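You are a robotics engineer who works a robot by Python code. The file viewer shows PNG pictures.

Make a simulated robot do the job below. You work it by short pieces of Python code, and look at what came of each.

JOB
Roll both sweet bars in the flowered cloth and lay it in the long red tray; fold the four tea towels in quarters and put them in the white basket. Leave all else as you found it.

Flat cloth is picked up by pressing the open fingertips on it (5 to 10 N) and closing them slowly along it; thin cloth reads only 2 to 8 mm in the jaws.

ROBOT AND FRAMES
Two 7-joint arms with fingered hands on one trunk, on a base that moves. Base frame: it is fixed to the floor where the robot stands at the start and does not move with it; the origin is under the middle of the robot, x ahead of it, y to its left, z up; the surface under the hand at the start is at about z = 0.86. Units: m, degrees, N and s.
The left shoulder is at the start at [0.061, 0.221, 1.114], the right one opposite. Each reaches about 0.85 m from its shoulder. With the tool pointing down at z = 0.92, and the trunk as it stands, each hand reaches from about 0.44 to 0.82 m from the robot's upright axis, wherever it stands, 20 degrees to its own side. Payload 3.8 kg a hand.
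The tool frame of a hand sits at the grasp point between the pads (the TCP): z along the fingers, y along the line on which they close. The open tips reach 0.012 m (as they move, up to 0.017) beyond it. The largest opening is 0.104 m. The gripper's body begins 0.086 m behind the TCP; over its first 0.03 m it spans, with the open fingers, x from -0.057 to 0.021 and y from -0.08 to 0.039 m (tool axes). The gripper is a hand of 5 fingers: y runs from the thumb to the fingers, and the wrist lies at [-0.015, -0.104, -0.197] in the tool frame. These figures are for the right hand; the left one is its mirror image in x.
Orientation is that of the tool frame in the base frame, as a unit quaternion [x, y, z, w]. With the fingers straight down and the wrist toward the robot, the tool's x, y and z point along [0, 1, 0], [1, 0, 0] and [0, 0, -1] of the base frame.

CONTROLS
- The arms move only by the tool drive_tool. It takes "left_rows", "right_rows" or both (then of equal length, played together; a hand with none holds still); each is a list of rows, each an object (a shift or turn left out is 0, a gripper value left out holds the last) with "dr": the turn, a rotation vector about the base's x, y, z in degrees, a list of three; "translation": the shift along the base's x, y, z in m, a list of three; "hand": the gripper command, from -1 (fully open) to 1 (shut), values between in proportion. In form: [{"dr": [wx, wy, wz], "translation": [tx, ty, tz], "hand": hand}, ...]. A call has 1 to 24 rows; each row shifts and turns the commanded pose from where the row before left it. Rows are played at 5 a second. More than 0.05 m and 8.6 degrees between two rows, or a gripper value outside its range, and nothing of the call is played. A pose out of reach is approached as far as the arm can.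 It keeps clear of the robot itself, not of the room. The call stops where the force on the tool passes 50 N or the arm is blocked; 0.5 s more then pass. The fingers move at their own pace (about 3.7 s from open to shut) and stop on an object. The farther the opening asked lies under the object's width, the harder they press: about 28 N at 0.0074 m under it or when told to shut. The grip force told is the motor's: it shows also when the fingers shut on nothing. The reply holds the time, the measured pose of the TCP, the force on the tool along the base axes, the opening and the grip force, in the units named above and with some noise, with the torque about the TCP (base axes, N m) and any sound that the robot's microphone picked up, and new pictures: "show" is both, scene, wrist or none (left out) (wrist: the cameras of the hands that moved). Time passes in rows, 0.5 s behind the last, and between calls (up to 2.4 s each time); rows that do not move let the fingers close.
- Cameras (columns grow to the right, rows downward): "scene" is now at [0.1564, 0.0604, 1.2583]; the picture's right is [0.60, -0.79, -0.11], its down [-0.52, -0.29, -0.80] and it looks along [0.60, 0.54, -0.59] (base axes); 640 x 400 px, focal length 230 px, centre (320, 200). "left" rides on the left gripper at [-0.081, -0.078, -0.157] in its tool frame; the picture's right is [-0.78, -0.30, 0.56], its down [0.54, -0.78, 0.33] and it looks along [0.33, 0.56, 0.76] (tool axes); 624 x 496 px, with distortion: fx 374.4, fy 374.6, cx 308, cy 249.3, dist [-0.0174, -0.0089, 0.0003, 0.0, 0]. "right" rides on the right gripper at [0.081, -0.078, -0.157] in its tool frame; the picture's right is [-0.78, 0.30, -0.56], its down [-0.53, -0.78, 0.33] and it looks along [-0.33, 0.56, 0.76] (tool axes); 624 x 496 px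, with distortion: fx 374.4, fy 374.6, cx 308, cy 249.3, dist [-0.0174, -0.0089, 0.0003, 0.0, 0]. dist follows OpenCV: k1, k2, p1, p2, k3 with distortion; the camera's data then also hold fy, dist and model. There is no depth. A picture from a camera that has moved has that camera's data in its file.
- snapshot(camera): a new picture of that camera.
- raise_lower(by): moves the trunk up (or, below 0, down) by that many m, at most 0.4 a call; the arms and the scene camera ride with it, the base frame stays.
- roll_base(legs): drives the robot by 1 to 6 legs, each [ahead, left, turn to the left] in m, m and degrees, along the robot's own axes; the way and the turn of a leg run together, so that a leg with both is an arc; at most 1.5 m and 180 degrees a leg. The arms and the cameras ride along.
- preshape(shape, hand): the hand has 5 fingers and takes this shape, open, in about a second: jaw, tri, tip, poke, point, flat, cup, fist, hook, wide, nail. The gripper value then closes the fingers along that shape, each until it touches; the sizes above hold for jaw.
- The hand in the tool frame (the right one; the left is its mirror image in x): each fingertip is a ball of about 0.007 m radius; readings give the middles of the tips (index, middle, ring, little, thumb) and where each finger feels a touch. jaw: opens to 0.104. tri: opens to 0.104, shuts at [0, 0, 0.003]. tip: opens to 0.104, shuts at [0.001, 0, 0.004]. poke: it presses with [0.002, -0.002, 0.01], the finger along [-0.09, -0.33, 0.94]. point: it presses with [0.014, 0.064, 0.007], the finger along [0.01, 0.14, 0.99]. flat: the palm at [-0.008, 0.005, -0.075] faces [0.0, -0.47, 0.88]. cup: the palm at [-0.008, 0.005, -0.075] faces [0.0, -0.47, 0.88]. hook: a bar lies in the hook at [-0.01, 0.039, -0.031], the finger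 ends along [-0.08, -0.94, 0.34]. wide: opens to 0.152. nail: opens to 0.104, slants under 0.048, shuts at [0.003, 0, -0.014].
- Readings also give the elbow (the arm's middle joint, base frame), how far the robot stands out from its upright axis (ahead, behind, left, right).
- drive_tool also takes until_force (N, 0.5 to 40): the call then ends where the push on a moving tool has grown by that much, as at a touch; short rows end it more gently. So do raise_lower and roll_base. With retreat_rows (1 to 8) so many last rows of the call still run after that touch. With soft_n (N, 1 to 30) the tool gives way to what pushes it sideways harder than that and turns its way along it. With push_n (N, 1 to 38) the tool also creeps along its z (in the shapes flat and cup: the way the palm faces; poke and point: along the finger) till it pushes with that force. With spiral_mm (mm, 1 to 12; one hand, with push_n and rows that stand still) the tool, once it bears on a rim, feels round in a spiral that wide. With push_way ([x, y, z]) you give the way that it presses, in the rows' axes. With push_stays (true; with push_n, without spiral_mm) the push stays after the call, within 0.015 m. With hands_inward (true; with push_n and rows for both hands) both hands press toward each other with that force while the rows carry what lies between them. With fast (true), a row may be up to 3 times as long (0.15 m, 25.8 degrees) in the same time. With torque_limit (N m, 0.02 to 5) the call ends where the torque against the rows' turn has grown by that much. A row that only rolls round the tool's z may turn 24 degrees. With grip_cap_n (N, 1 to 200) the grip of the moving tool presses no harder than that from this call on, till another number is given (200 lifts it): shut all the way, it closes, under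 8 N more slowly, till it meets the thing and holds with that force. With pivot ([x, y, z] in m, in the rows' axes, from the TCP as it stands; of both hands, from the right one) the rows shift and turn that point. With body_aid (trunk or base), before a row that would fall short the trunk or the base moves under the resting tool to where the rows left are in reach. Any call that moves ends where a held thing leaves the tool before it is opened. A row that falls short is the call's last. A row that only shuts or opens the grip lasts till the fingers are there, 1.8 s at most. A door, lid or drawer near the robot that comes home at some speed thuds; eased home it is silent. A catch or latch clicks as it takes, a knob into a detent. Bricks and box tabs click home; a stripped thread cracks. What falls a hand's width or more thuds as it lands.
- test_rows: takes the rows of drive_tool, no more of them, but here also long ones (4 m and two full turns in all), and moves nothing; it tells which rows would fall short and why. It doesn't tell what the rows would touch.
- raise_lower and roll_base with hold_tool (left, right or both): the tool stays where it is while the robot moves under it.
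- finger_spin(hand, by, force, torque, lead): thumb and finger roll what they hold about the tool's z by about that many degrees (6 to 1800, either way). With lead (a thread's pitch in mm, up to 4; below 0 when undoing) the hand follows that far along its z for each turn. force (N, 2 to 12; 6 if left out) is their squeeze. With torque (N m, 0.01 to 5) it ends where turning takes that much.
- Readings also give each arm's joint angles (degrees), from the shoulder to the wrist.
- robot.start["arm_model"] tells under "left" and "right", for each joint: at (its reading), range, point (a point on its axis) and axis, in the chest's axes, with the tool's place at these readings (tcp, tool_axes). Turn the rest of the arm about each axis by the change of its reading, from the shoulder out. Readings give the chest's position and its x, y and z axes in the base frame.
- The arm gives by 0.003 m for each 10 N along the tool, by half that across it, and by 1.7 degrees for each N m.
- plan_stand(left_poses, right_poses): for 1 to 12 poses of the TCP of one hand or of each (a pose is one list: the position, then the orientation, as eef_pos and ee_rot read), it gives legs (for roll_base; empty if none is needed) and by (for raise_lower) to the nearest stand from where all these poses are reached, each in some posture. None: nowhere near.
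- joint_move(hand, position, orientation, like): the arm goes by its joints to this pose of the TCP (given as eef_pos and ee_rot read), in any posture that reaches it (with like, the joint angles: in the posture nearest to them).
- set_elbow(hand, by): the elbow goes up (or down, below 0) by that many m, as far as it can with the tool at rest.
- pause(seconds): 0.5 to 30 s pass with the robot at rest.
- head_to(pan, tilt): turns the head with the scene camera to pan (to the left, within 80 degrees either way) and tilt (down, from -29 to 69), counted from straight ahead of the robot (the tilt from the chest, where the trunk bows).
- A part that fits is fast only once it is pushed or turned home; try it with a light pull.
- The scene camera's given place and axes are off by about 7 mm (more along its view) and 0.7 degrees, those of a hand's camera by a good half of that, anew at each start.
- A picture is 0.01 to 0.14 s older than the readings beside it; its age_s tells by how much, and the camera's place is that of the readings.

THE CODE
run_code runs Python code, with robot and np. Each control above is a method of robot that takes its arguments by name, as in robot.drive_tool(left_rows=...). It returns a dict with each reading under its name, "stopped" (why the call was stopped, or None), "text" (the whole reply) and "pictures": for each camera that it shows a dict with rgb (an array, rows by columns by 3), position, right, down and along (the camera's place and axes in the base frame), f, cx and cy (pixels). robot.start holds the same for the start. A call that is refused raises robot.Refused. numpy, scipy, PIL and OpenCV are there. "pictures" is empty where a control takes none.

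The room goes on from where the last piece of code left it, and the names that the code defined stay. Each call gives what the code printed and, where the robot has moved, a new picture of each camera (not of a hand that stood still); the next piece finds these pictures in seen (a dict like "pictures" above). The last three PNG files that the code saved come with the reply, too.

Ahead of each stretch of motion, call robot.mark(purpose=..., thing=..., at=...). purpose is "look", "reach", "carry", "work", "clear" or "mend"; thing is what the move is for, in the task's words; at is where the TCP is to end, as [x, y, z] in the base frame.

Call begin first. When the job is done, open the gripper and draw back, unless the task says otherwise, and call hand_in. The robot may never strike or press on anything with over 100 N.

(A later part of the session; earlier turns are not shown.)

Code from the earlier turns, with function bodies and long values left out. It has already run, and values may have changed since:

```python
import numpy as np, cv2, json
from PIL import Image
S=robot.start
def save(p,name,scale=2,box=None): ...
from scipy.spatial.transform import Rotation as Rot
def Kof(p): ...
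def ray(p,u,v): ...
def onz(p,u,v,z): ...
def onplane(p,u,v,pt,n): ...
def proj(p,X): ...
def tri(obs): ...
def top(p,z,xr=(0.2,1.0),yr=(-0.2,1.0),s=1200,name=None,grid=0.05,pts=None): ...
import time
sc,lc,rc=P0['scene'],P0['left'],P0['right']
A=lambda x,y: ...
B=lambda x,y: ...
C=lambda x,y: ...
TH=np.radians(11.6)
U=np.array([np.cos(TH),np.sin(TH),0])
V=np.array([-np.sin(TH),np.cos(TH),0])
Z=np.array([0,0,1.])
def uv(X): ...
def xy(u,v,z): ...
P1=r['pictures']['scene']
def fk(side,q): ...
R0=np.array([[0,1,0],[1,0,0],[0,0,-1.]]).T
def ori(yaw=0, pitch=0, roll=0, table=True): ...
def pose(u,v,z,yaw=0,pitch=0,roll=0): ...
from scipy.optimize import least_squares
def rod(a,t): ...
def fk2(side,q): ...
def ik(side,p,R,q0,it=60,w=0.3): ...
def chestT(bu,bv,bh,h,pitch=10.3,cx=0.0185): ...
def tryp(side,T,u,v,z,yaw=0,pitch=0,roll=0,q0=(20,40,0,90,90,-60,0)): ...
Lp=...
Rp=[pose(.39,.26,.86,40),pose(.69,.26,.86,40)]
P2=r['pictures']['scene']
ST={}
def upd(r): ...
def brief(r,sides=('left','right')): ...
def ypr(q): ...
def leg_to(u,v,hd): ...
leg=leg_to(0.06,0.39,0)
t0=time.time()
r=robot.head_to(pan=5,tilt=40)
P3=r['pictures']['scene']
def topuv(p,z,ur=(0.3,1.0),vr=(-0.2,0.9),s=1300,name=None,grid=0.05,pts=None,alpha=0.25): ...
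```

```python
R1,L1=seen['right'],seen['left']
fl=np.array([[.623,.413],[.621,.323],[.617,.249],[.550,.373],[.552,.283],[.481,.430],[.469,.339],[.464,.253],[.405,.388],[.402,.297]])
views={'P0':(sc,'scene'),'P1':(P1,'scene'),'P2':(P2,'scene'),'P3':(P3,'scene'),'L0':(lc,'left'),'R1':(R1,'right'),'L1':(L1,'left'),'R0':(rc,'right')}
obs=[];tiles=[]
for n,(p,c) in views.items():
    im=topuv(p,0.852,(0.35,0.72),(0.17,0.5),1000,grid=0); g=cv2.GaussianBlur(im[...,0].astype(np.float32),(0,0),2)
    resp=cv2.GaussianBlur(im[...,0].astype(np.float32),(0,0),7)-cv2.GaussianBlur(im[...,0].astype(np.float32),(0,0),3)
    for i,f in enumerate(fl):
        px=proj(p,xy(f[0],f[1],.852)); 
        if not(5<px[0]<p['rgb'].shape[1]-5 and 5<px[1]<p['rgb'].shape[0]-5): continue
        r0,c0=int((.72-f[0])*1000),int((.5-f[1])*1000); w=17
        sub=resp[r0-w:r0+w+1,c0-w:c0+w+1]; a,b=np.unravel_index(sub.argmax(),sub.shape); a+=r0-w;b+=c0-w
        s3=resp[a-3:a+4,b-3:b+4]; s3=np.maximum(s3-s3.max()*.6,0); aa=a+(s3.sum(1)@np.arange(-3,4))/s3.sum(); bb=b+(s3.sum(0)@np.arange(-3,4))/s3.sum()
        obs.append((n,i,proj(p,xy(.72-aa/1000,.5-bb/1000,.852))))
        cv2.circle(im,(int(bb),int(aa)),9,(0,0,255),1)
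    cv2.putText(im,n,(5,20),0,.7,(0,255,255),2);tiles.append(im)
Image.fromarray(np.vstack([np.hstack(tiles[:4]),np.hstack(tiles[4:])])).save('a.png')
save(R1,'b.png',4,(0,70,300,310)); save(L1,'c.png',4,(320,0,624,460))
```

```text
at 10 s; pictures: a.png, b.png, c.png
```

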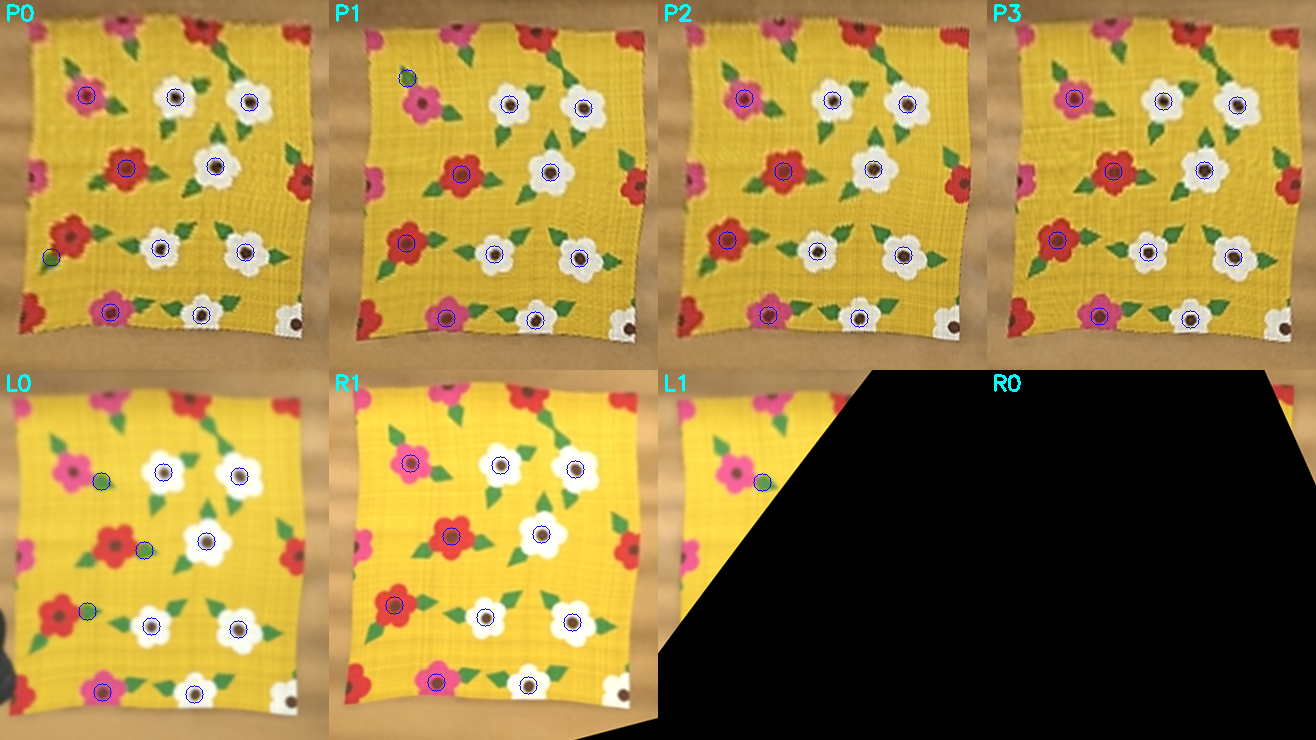

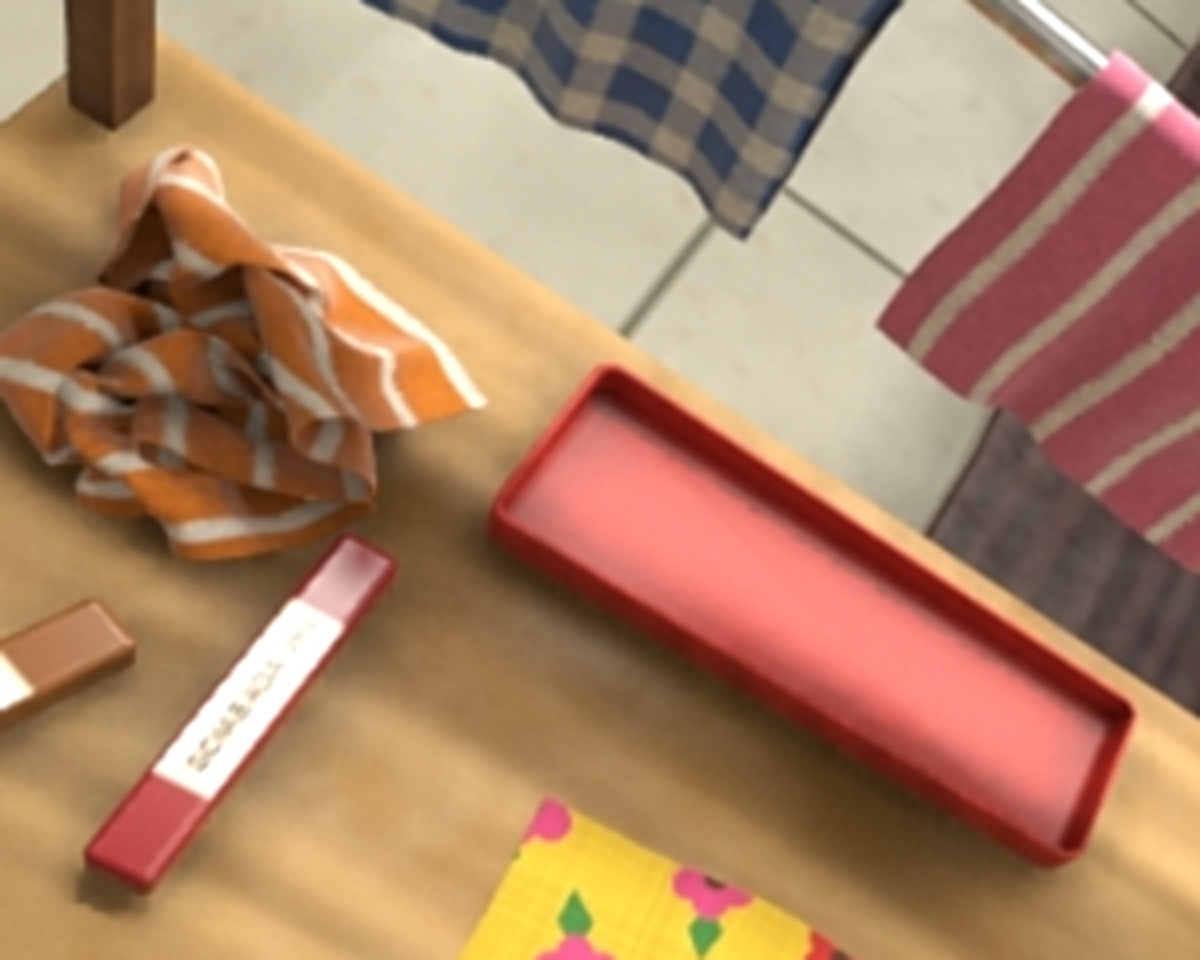

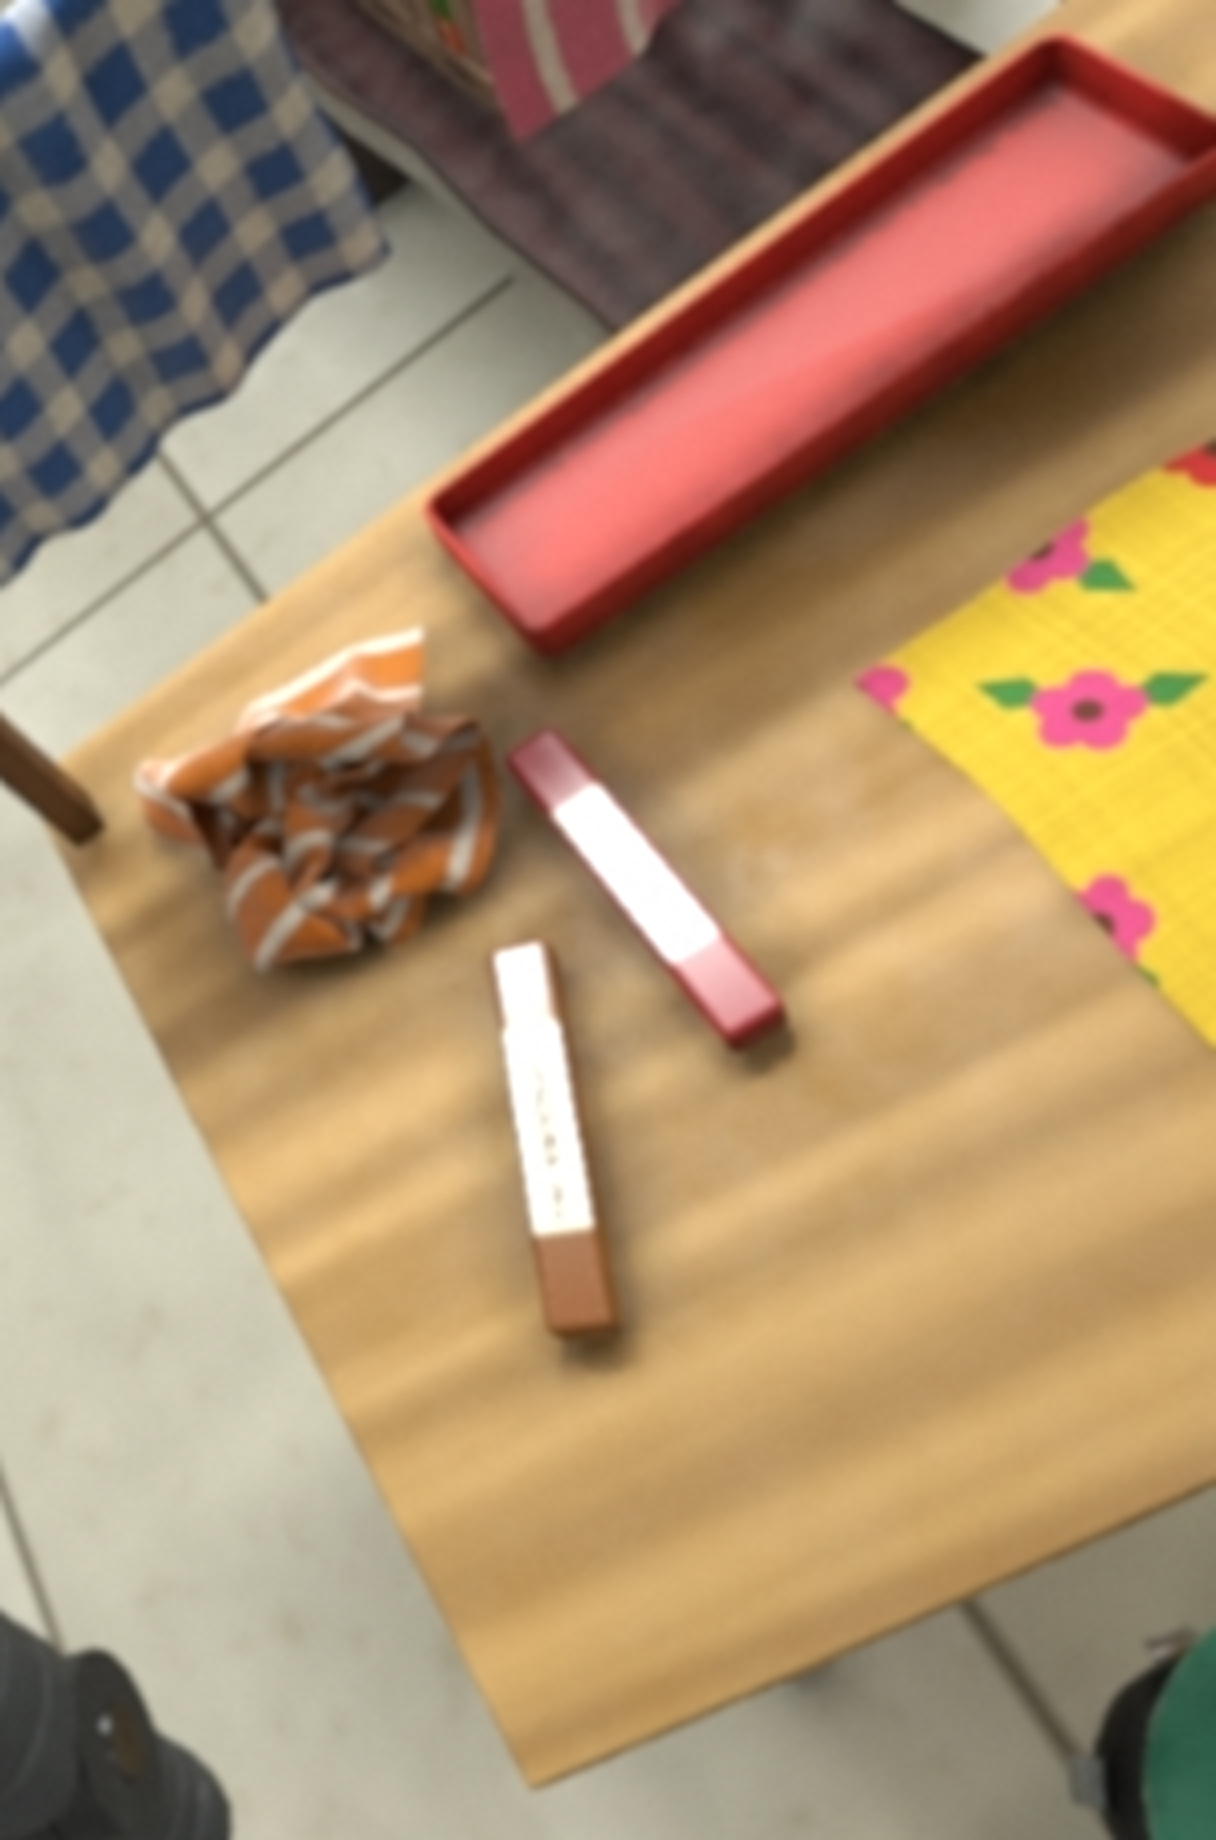

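```python
bad={('P0',5),('P1',0),('L0',0),('L0',3),('L0',5),('L1',0)}
OB=[(n,'f%d'%i,px) for n,i,px in obs if (n,i) not in bad]
def add(n,k,x,y,s=1,o=(0,0)): OB.append((n,k,np.array([o[0]+(x+.5)/s-.5,o[1]+(y+.5)/s-.5])))
r1=dict(s=4,o=(0,70));l1=dict(s=4,o=(320,0));p3=dict(s=2.5);p0a=dict(s=4,o=(190,0))
add('L1','f0',1087,711,**l1)
add('L1','cFL',853,682,**l1);add('R1','cFL',548,796,**r1);add('P3','cFL',784,502,**p3);add('P2','cFL',1080,518,**p3);add('P0','cFL',868,272,5,(110,130))
add('L1','otip',423,627,**l1);add('R1','otip',489,405,**r1);add('P3','otip',705,415,**p3)
add('L1','tNL',532,1787,**l1);add('P3','tNL',298,768,**p3);add('P0','tNL',43,481,5,(110,130));add('P2','tNL',720,518,**p3)
add('L1','post',84,846,**l1);add('R1','post',112,128,**r1)
add('R1','pinkTL',1116,51,**r1);add('P3','pinkTL',812,71,**p3);add('L0','pinkTL',294,465,3);add('P0','pinkTL',437,140,**p0a)
add('R1','pinkBL',875,325,**r1);add('P3','pinkBL',799,266,**p3);add('L1','pinkBL',520,141,**l1);add('P0','pinkBL',460,416,**p0a);add('P2','pinkBL',1212,311,**p3)
add('R1','blueBR',745,240,**r1);add('L1','blueBR',390,256,**l1);add('P3','blueBR',743,268,**p3)
add('P0','greenBL',835,415,**p0a);add('L0','greenBL',920,268,3);add('R0','greenBL',330,30,3);add('P3','greenBL',1062,273,**p3)
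add('P0','greenBR',1243,450,**p0a);add('R0','greenBR',752,313,3);add('P3','greenBR',1283,291,**p3)
add('P0','pinkBR',746,428,**p0a);add('L0','pinkBR',857,356,3);add('P3','pinkBR',1008,280,**p3);add('P2','pinkBR',1523,337,**p3)
# label corners of the bars
add('R1','rl1',152,772,**r1);add('L1','rl1',673,966,**l1);add('P3','rl1',645,530,**p3)
add('R1','rl2',210,800,**r1);add('L1','rl2',722,938,**l1);add('P3','rl2',672,534,**p3)
add('R1','rl3',345,623,**r1);add('L1','rl3',596,783,**l1);add('P3','rl3',693,475,**p3)
add('R1','rl4',293,597,**r1);add('L1','rl4',552,808,**l1);add('P3','rl4',670,474,**p3)
def corr(p,x):
    Rm=np.array([p['right'],p['down'],p['along']]).T
    q=dict(p); q['position']=np.array(p['position'])+Rm@x[:3]; Rn=Rm@Rot.from_rotvec(x[3:]).as_matrix()
    q['right'],q['down'],q['along']=Rn[:,0],Rn[:,1],Rn[:,2]; return q
def BA():
    keys=sorted({k for _,k,_ in OB}); vn=list(views); cams=['scene','left','right']
    X0=np.array([tri([(views[n][0],*px) for n,kk,px in OB if kk==k])[0] for k in keys])
    def res(x):
        c=x[:18].reshape(3,6); w=x[18:18+6*len(vn)].reshape(-1,6); X=x[18+6*len(vn):].reshape(-1,3)
        P={n:corr(views[n][0],c[cams.index(views[n][1])]+w[i]) for i,n in enumerate(vn)}
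        r=[(proj(P[n],X[keys.index(k)])-px)/(0.3 if k[0]=='f' else 0.7) for n,k,px in OB]
        pr=[c[0]/np.r_[[.005]*3,[.008]*3],c[1]/np.r_[[.003]*3,[.005]*3],c[2]/np.r_[[.003]*3,[.005]*3]]
        pr+=[w[i]/(np.r_[[.0007]*3,[.001]*3] if views[n][1]=='scene' else np.r_[[.002]*3,[.003]*3]) for i,n in enumerate(vn)]
        zf=np.array([X[i,2] for i,k in enumerate(keys) if k[0]=='f' or k=='cFL'])
        return np.concatenate(r+pr+[(zf-zf.mean())/0.0005])
    s=least_squares(res,np.r_[np.zeros(18+6*len(vn)),X0.ravel()],loss='soft_l1',x_scale=0.003)
    x=s.x;c=x[:18].reshape(3,6);w=x[18:18+6*len(vn)].reshape(-1,6);X=x[18+6*len(vn):].reshape(-1,3)
    print('rms',np.sqrt((s.fun**2).mean()));print(c);print(w)
    return dict(zip(cams,c)),dict(zip(keys,uv(X)))
CAL,PTS=BA()
for k,v in PTS.items(): print(k,v)
def cal(p,c): return corr(p,CAL[c])
```

```text
rms 0.570415862584988
[[ 0.0014 -0.0024 -0.0058  0.0026 -0.0099 -0.0063]
 [ 0.0002 -0.0019  0.0022  0.0075  0.0019  0.0003]
 [-0.001   0.0031 -0.0032  0.0022 -0.0019 -0.0086]]
[[ 0.      0.0002 -0.0002 -0.0002  0.0003 -0.    ]
 [ 0.     -0.0002 -0.0001  0.0003 -0.     -0.0001]
 [ 0.     -0.0001  0.0001  0.0001 -0.0002 -0.0002]
 [-0.0001  0.      0.0002 -0.0001 -0.0001  0.0002]
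 [ 0.0006 -0.0002  0.0003  0.0009  0.0001  0.0008]
 [ 0.      0.0002 -0.0004  0.0018  0.0006 -0.0016]
 [-0.0005 -0.0005  0.0005  0.0007  0.0005 -0.0007]
 [-0.0005  0.0009 -0.0006 -0.0009 -0.0013 -0.0001]]
blueBR [0.8924 0.5415 1.0692]
cFL [0.6944 0.4769 0.8577]
f0 [0.6208 0.4182 0.8576]
f1 [0.6198 0.3286 0.8575]
f2 [0.6163 0.2537 0.8575]
f3 [0.5481 0.3771 0.8576]
f4 [0.5509 0.2868 0.8576]
f5 [0.4785 0.4327 0.8576]
f6 [0.4675 0.342  0.8576]
f7 [0.464  0.256  0.8575]
f8 [0.4027 0.3902 0.8578]
f9 [0.4006 0.2991 0.858 ]
greenBL [0.8956 0.1527 1.0713]
greenBR [ 0.8822 -0.0947  1.0636]
otip [0.8702 0.613  0.8576]
pinkBL [0.8964 0.4725 1.0702]
pinkBR [0.8914 0.2156 1.065 ]
pinkTL [0.9093 0.4598 1.2679]
post [0.9248 0.8556 0.8002]
rl1 [0.6086 0.6187 0.8853]
rl2 [0.6114 0.5943 0.8773]
rl3 [0.7141 0.5957 0.8775]
rl4 [0.7105 0.62   0.884 ]
tNL [0.3375 0.8573 0.8546]
at 10 s; pictures: none, as the robot has not moved
```

```python
OB=[o for o in OB if o[1]!='post']
ims=[topuv(cal(p,c),0.879,(0.46,0.80),(0.57,0.80),2300,grid=0.02) for p,c in [(P3,'scene'),(L1,'left'),(R1,'right')]]
Image.fromarray(np.hstack(ims)).save('a.png')
ims=[topuv(cal(p,c),0.856,(0.46,0.80),(0.57,0.80),2300,grid=0.02) for p,c in [(P3,'scene'),(L1,'left'),(P1,'scene')]]
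Image.fromarray(np.hstack(ims)).save('b.png')
topuv(cal(R1,'right'),0.856,(0.33,0.98),(0.1,0.85),1800,name='c.png')
```

```text
at 10 s; pictures: a.png, b.png, c.png
```

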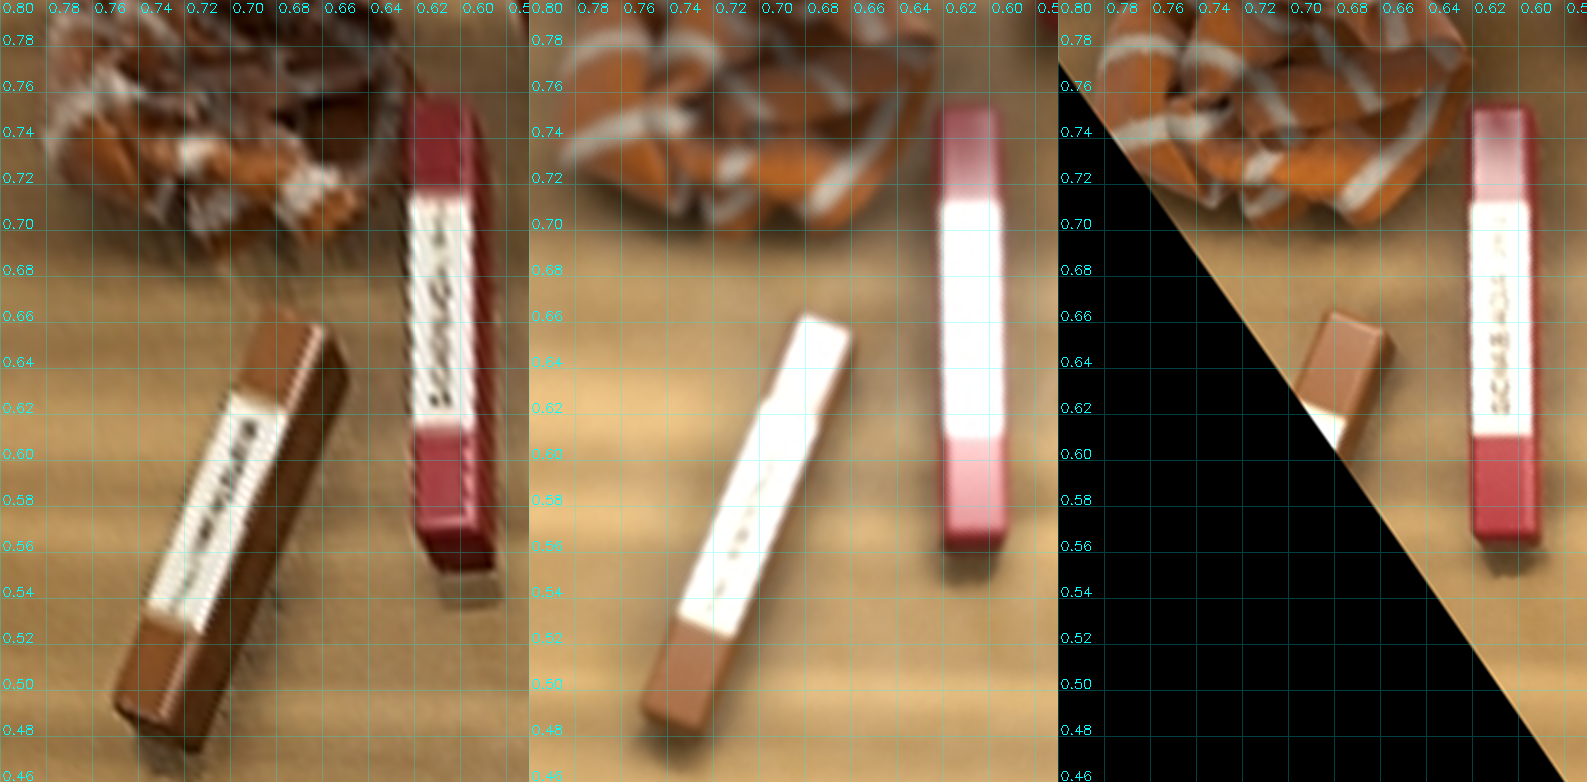

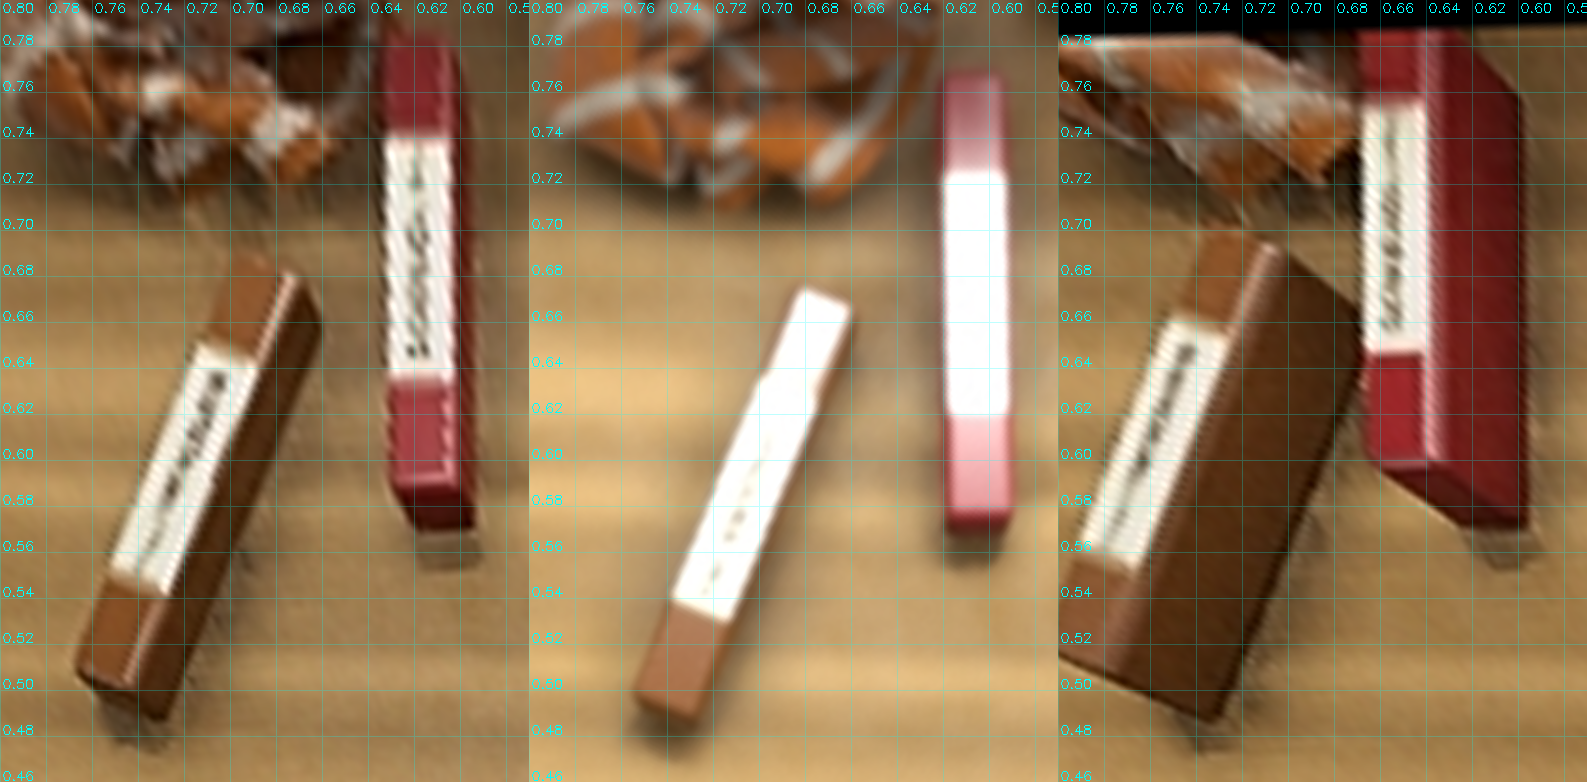

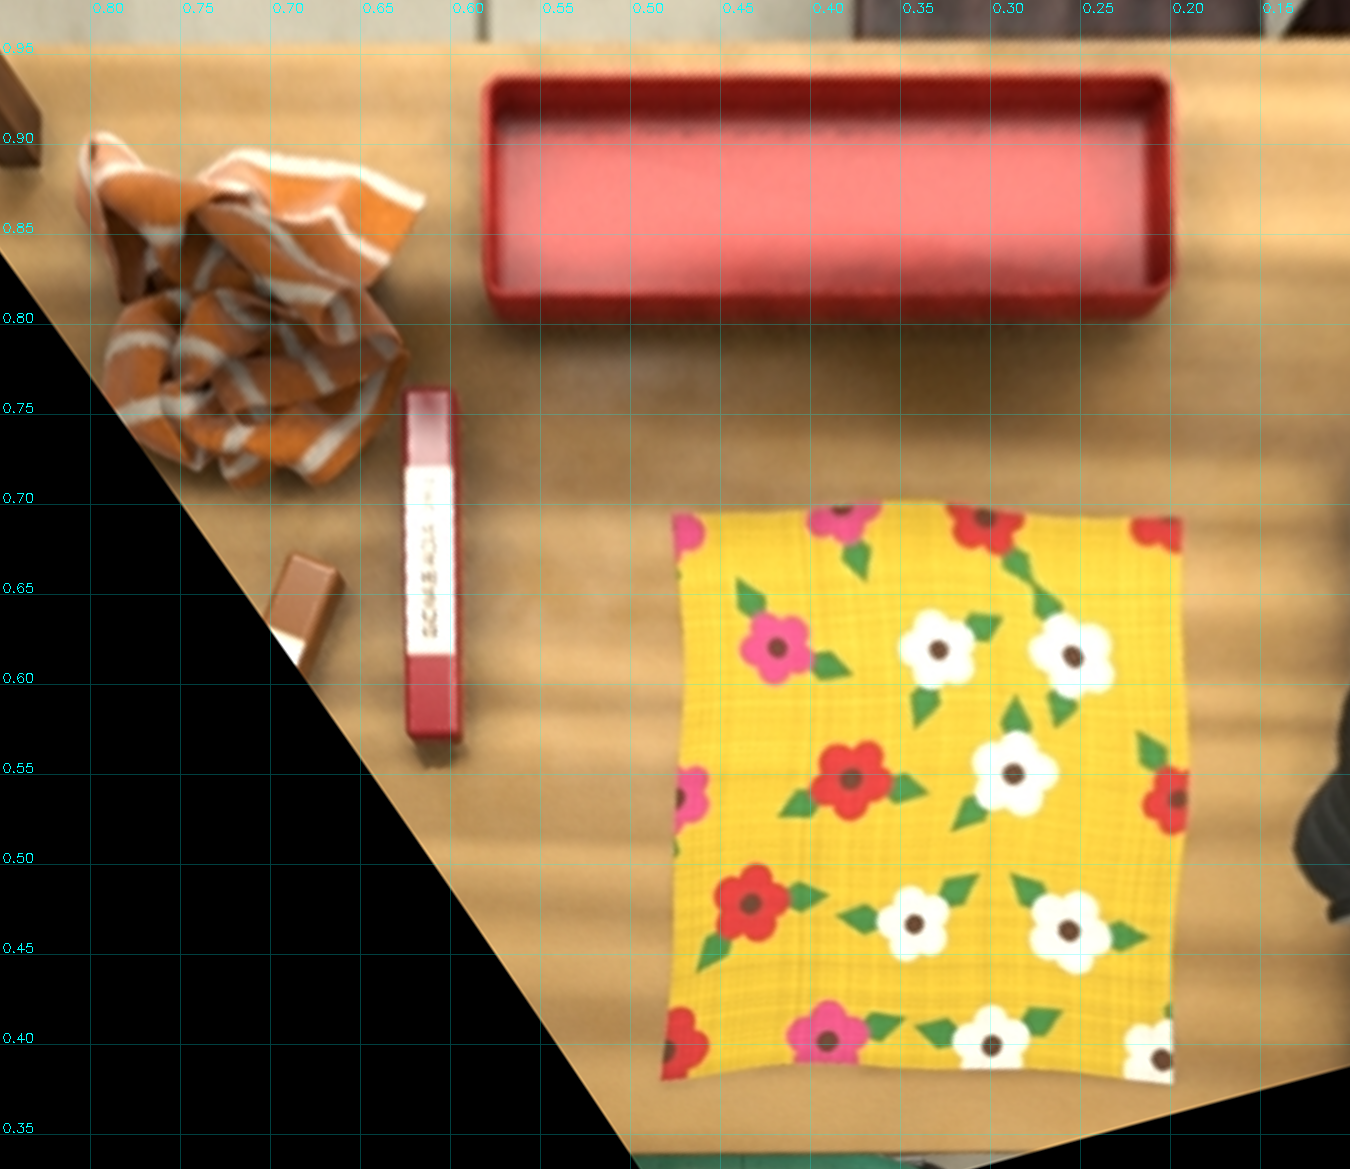

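```python
from scipy.spatial.transform import Slerp
def G(gap): return float(np.clip(1-gap/0.052,-1,1))
def cur(side):
    return np.array(ST[side+'_eef_pos'],float),Rot.from_quat(ST[side+'_ee_rot'])
def curT():
    return np.array(ST['chest position']),np.array(ST['chest axes']).T
def W(u,v,z,yaw=0,pitch=0,roll=0,gap=None,n=None):
    return dict(p=xy(u,v,z),R=Rot.from_matrix(ori(yaw,pitch,roll)),gap=gap,n=n)
def seg_n(p,R,w,step,ang):
    if w['n']: return w['n']
    return int(max(1,np.ceil(np.linalg.norm(w['p']-p)/step-1e-6),np.ceil(np.degrees((w['R']*R.inv()).magnitude())/ang-1e-6)))
def mkrows(paths,step=0.04,ang=7.5,start=None):
    st={s:(start[s] if start and s in start else cur(s)) for s in paths}; rows={s:[] for s in paths}
    K=len(next(iter(paths.values())))
    for k in range(K):
        n=max(seg_n(*st[s],paths[s][k],step,ang) for s in paths)
        for s in paths:
            w=paths[s][k];p,R=st[s];d=(w['p']-p)/n;dr=np.degrees((w['R']*R.inv()).as_rotvec())/n
            for i in range(n):
                row={'translation':[float(x) for x in d],'dr':[float(x) for x in dr]}
                if w['gap'] is not None: row['hand']=G(w['gap'])
                rows[s].append(row)
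            st[s]=(w['p'],w['R'])
    return rows
def test(paths,**k):
    rows=mkrows(paths,**k)
    n=len(next(iter(rows.values())))
    if n>24: rows=mkrows({s:[dict(w,n=None) for w in p] for s,p in paths.items()},step=2,ang=60,start=k.get('start'))
    r=robot.test_rows(**{s+'_rows':v for s,v in rows.items()}); print(n,'rows:',r['text']); return r
LOG=[]
def go(paths,step=0.04,ang=7.5,show=None,start=None,**kw):
    rows=mkrows(paths,step,ang,start); n=len(next(iter(rows.values())))
    nc=int(np.ceil(n/24)); per=int(np.ceil(n/nc))
    for i in range(0,n,per):
        a={s+'_rows':v[i:i+per] for s,v in rows.items()}
        if show and i+per>=n: a['show']=show
        t0=time.time(); r=robot.drive_tool(**a,**kw); brief(r,tuple(paths)); LOG.append(r)
        if r['stopped']: break
    return r
def mark(p,t,u,v,z): robot.mark(purpose=p,thing=t,at=[float(x) for x in xy(u,v,z)])
T=curT()
for a in [(.661,.607,.868,-89.3),(.661,.607,.93,-89.3),(.555,.658,.868,-111.5),(.6,.336,.87,0)]: tryp('left',T,*a)
for a in [(.661,.607,.868,90.7),(.661,.607,.93,90.7),(.555,.658,.868,68.5)]: tryp('left',T,*a,q0=(50,20,-40,60,-30,-70,120))
r=test({'left':[W(.62,.63,1.02,-89.3),W(.661,.607,.93,-89.3),W(.661,.607,.868,-89.3),W(.555,.658,.88,-111.5),W(.6,.336,.9,0)]})
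r=test({'left':[W(.62,.63,1.02,90.7),W(.661,.607,.93,90.7),W(.661,.607,.868,90.7),W(.555,.658,.88,68.5),W(.6,.336,.9,0)]})
```

```text
l (0.661, 0.607, 0.868, -89.3, 0, 0) [ 66.  24. -47.  36.  88. -83. -89.] err 0.000 elbow [0.35 0.71 1.11]
l (0.661, 0.607, 0.93, -89.3, 0, 0) [ 71.  29. -53.  45.  95. -86. -81.] err 0.000 elbow [0.35 0.74 1.13]
l (0.555, 0.658, 0.868, -111.5, 0, 0) [ 60.  46. -61.  66. 105. -89. -98.] err 0.000 elbow [0.29 0.81 1.11]
l (0.6, 0.336, 0.87, 0, 0, 0) [ 55.   9. -68.  82.  17. -80.  64.] err 0.000 elbow [0.33 0.63 1.05]
l (0.661, 0.607, 0.868, 90.7, 0, 0) [  53.   -3.  -20.   50.  -24. -107.  100.] err 0.000 elbow [0.33 0.59 1.05]
l (0.661, 0.607, 0.93, 90.7, 0, 0) [  54.  -10.   -6.   57.  -41. -111.   89.] err 0.000 elbow [0.33 0.57 1.06]
l (0.555, 0.658, 0.868, 68.5, 0, 0) [  19.   -1.   -7.  101.  -36. -103.   64.] err 0.000 elbow [0.2  0.61 0.95]
35 rows: left hand would fall short: row 3, 4, 5, 6, 7 (row 3: joint 1, 2, 5 at its end (1 is at the shoulder); short by 0.062 m and 0.0 degrees; another posture of the arm reaches the last pose; with body_aid the robot looks for a place from which the rows are in reach)
left fingertips at the last pose, as now bent (base frame): [[0.578, 0.455, 0.898], [0.576, 0.472, 0.897], [0.573, 0.489, 0.901], [0.567, 0.503, 0.92], [0.462, 0.438, 0.898]]
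31 rows: left hand would fall short: row 2, 3, 4, 5, 6, 7 (row 2: joint 1, 2 at its end (1 is at the shoulder); short by 0.03 m and 6.0 degrees; another posture of the arm reaches the last pose; with body_aid the robot looks for a place from which the rows are in reach)
left fingertips at the last pose, as now bent (base frame): [[0.578, 0.455, 0.898], [0.576, 0.472, 0.897], [0.573, 0.489, 0.901], [0.567, 0.503, 0.92], [0.462, 0.438, 0.898]]
at 10 s; pictures: scene
```

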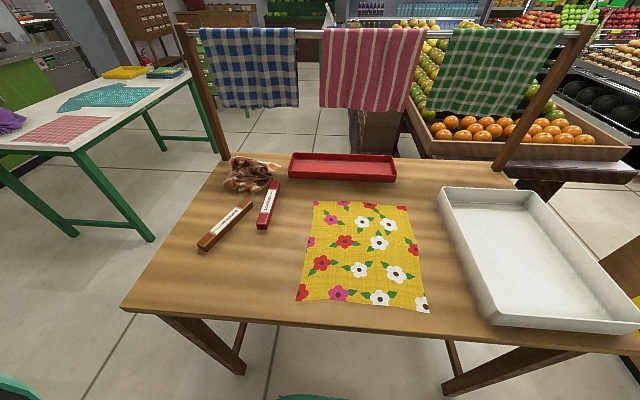

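```python
def jm(side,u,v,z,yaw=0,pitch=0,roll=0,like=None):
    if like is None: like=tryp(side,curT(),u,v,z,yaw,pitch,roll)
    r=robot.joint_move(hand=side,position=[float(x) for x in xy(u,v,z)],orientation=[float(x) for x in Rot.from_matrix(ori(yaw,pitch,roll)).as_quat()],like=[float(x) for x in like])
    return brief(r,(side,))
def snap(c):
    r=robot.snapshot(camera=c); p=r['pictures'][c]; return cal(p,c)
mark('reach','red sweet bar',.655,.607,.868)
r=jm('left',.65,.607,.98,-89.3)
Lq=snap('left')
topuv(Lq,0.879,(0.46,0.80),(0.5,0.80),2500,grid=0.02,name='a.png')
print(ST['left_fingertips'])
r=test({'left':[W(.655,.607,.868,-89.3),W(.655,.607,.885,-89.3),W(.555,.658,.88,-111.5),W(.57,.5,.92,-50),W(.6,.336,.9,0)]})
```

```text
l (0.65, 0.607, 0.98, -89.3, 0, 0) [ 74.  35. -57.  54. 100. -87. -74.] err 0.000 elbow [0.34 0.76 1.15]
t=13.3 stopped=None base=[ 0.063  0.399 -0.5  ] chest=[0.051 0.4   1.224]
 l uvz=[0.6503 0.6063 0.9795] ypr=[-89.4  -0.1   0. ] F=[0.  0.1 0. ] gap=0.1037 g=0.1 q=[ 75  35 -59  54 101 -86 -74]
[[-0.0062, 0.0579, 0.0033], [0.0112, 0.0588, 0.0042], [0.0279, 0.0604, 0.0004], [0.0429, 0.057, -0.019], [0.0002, -0.0597, 0.0016]]
23 rows: every row is in reach
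left fingertips at the last pose, as now bent (base frame): [[0.578, 0.456, 0.897], [0.576, 0.473, 0.896], [0.573, 0.49, 0.9], [0.567, 0.504, 0.919], [0.462, 0.438, 0.897]]
at 13 s; pictures: scene, left, a.png
```

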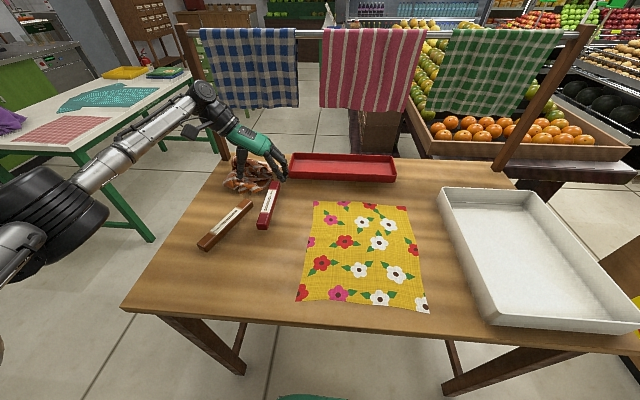

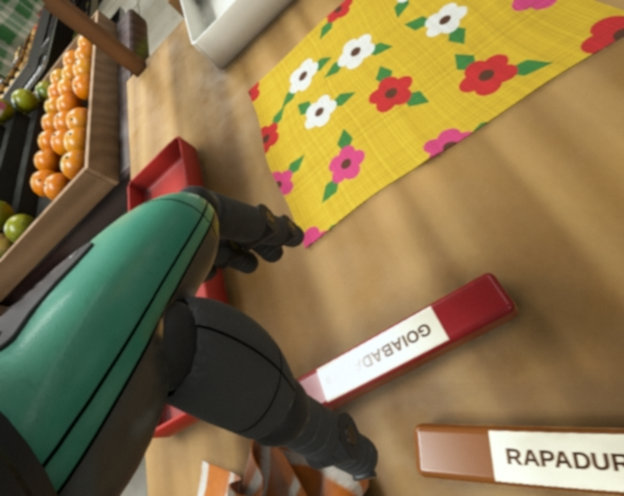

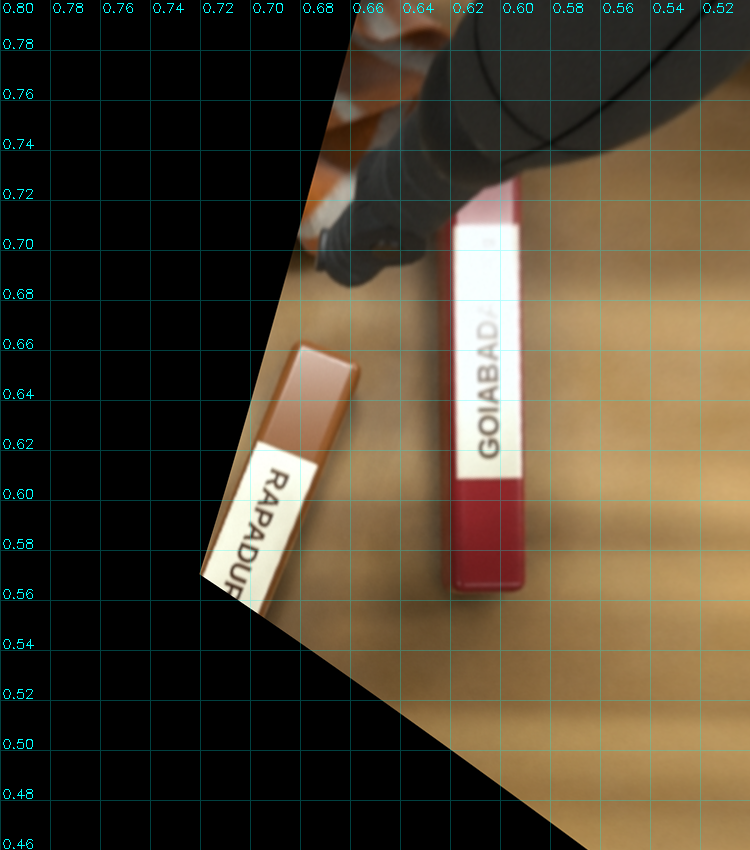

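```python
r=go({'left':[W(.657,.605,.90,-89.3,gap=.05,n=8),W(.657,.605,.874,-89.3,n=3)]})
r=go({'left':[W(.657,.605,.874,-89.3,gap=0,n=1)]},grip_cap_n=12)
print(r['text'])
```

```text
t=15.9 stopped=None base=[ 0.063  0.399 -0.5  ] chest=[0.051 0.4   1.224]
 l uvz=[0.6575 0.6056 0.8743] ypr=[-89.3   0.1  -0. ] F=[ 0.3 -0.1  0.1] gap=0.0499 g=0.0 q=[ 68  28 -58  40  99 -80 -87]
  # left joints allow a turn about the tool's z of: [10.0, -200.0]
t=16.6 stopped=None base=[ 0.063  0.399 -0.5  ] chest=[0.051 0.4   1.224]
 l uvz=[0.6569 0.6053 0.8741] ypr=[-89.3   0.1  -0. ] F=[ 0.1  0.1 -0.1] gap=0.0359 g=0.0 q=[ 68  28 -58  40  99 -80 -86]
  # left joints allow a turn about the tool's z of: [10.0, -200.0]
time_s: 16.6
left_eef_pos: [0.5218, 0.725, 0.8741]
left_ee_rot: [0.994, 0.107, 0.0, 0.001]
left_contact_force: [0.1, 0.1, -0.1]
left_ft_torque: [-0.02, 0.01, 0.01]
left_finger_gap: 0.0359
left_grasp_force: 0.0
left_shape: jaw
left_fingertips: [[-0.0063, 0.0228, 0.0036], [0.0111, 0.0248, 0.0041], [0.0261, 0.0249, 0.0005], [0.0428, 0.0262, -0.012], [-0.0011, -0.0277, 0.0034]]
left_joint angles: [68.3, 27.7, -58.5, 40.2, 98.6, -80.1, -86.3]
left_elbow: [0.1911, 0.786, 1.1181]
right_eef_pos: [0.4041, 0.4927, 1.4854]
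right_ee_rot: [0.639, 0.769, -0.004, -0.003]
right_contact_force: [0.1, 0.1, 0.0]
right_ft_torque: [0.01, 0.01, 0.02]
right_finger_gap: 0.1037
right_grasp_force: 0.0
right_shape: jaw
right_fingertips: [[0.006, 0.0578, 0.0031], [-0.0109, 0.0585, 0.0045], [-0.0286, 0.0592, 0.0001], [-0.0432, 0.0573, -0.0196], [-0.0004, -0.059, 0.0019]]
right_joint angles: [146.3, 3.6, -79.7, 47.5, -85.8, 109.0, -133.6]
right_elbow: [0.2212, 0.236, 1.4569]
left joints allow a turn about the tool's z of: [10.0, -200.0]
trunk travel left (down, up): [-0.295, 0.161]
robot x, y, heading: [-0.0189, 0.4036, 11.1]
stands out: [0.66, 0.34, 0.4, 0.34]
chest position: [-0.0301, 0.4023, 1.2239]
chest axes: [[0.9794, 0.1897, -0.07], [-0.1901, 0.9818, -0.0001], [0.0687, 0.0134, 0.9975]]
head pan, tilt: [5.0, 40.0]
at 17 s; pictures: scene, left
```

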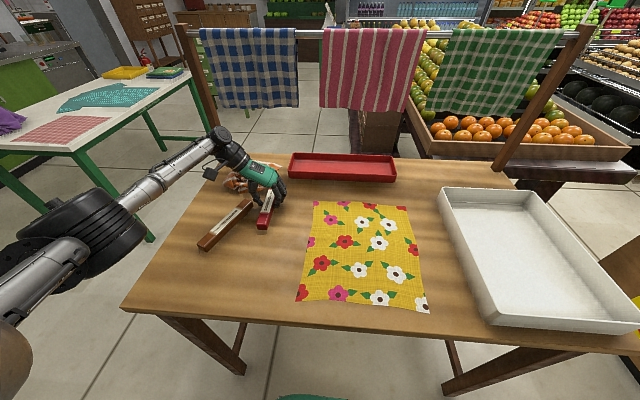

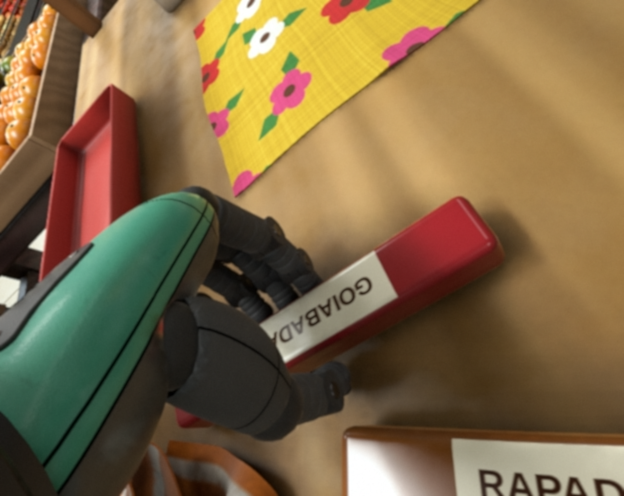

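```python
r=robot.snapshot(camera='left'); print(r['text']); 
if 'left_finger_gap' in r: upd(r)
save(r['pictures']['left'],'a.png',2)
```

```text
taken
at 17 s; pictures: a.png
```

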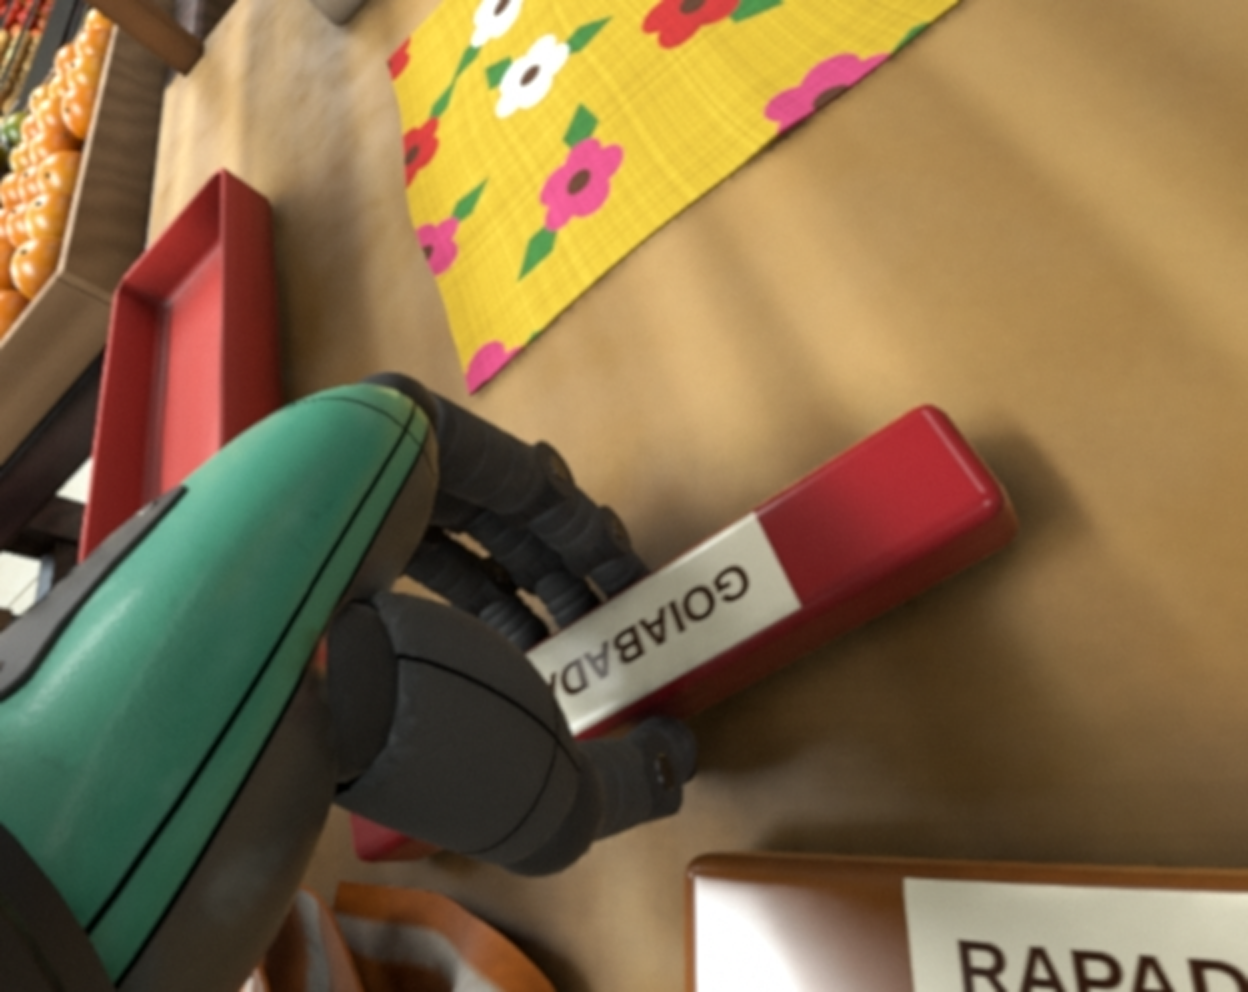

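```python
yb=-111.5
xt=np.array([np.cos(np.radians(-21.5)),np.sin(np.radians(-21.5))]); yt=np.array([xt[1],-xt[0]])
cb=np.array([.5725,.7035]); t1=cb+0.064*yt-0.003*xt; print(t1)
mark('carry','red sweet bar',*t1,.875)
r=go({'left':[W(.65,.604,.886,-90,n=2),W(.60,.61,.892,-103,n=3),W(*t1,.886,yb,n=3),W(*t1,.8745,yb,n=2)]})
print([l for l in r['text'].split('\n') if 'left' in l])
```

```text
[0.5463 0.6451]
t=19.4 stopped=None base=[ 0.063  0.399 -0.5  ] chest=[0.051 0.4   1.224]
 l uvz=[0.5458 0.6448 0.8754] ypr=[-111.4   -0.2   -0. ] F=[ 0.4  0.1 -0.7] gap=0.0209 g=12.0 q=[ 58  48 -58  72 104 -88 -94]
  # left_touch: [[-0.0055, 0.0131, 0.0044], [0.0115, 0.0125, 0.0033], [0.0272, 0.0119, -0.0001], [0.0437, 0.0107, -0.0085], [0.0002, -0.0162, 0.0031]]
  # left joints allow a turn about the tool's z of: [90.0, -240.0]
['left_eef_pos: [0.405, 0.7414, 0.8754]', 'left_ee_rot: [0.996, -0.085, 0.0, -0.002]', 'left_contact_force: [0.4, 0.2, -0.7]', 'left_ft_torque: [-0.07, 0.02, 0.02]', 'left_finger_gap: 0.0209', 'left_grasp_force: 12.0', 'left_shape: jaw', 'left_fingertips: [[-0.0053, 0.0174, 0.0047], [0.0111, 0.0173, 0.0043], [0.0277, 0.0171, 0.0004], [0.0423, 0.0136, -0.012], [0.0, -0.0225, 0.0026]]', 'left_touch: [[-0.0055, 0.0131, 0.0044], [0.0115, 0.0125, 0.0033], [0.0272, 0.0119, -0.0001], [0.0437, 0.0107, -0.0085], [0.0002, -0.0162, 0.0031]]', 'left_joint angles: [58.2, 47.5, -58.5, 71.6, 103.6, -88.2, -94.4]', 'left_elbow: [0.1101, 0.8561, 1.108]', "left joints allow a turn about the tool's z of: [90.0, -240.0]", 'trunk travel left (down, up): [-0.295, 0.161]']
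at 19 s; pictures: scene, left
```

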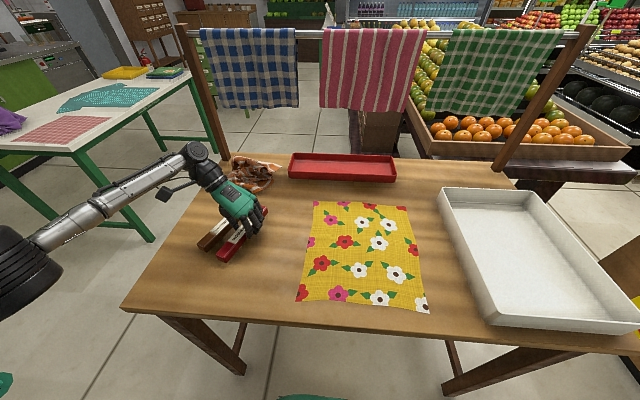

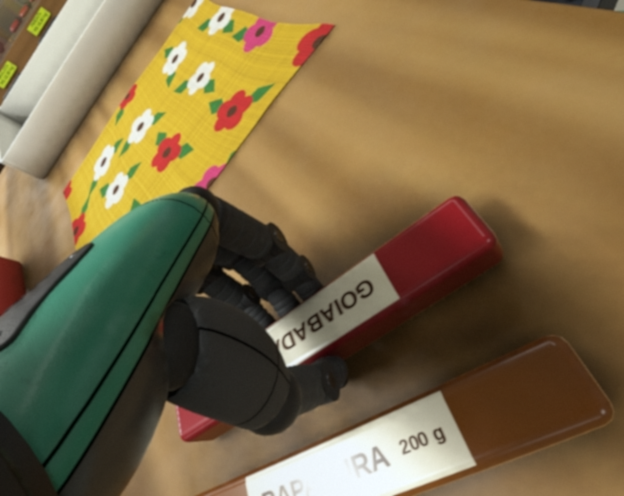

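```python
Lq=cal(seen['left'],'left')
topuv(Lq,0.879,(0.42,0.70),(0.56,0.80),3000,grid=0.02,name='a.png')
for px in [(458,197),(497,240),(557,336),(612,412)]:
    q=uv(onz(Lq,*px,0.879)); print(q,(q[:2]-cb)@xt,(q[:2]-cb)@yt)
```

```text
[0.4552 0.6651 0.879 ] -0.09503092338895629 0.07874030102597607
[0.4629 0.6902 0.879 ] -0.0970838560273229 0.05249993133675863
[0.4808 0.7271 0.879 ] -0.09398768360544153 0.011674365676798764
[0.4902 0.7513 0.879 ] -0.09409468391750066 -0.014342361873943383
at 19 s; pictures: a.png
```

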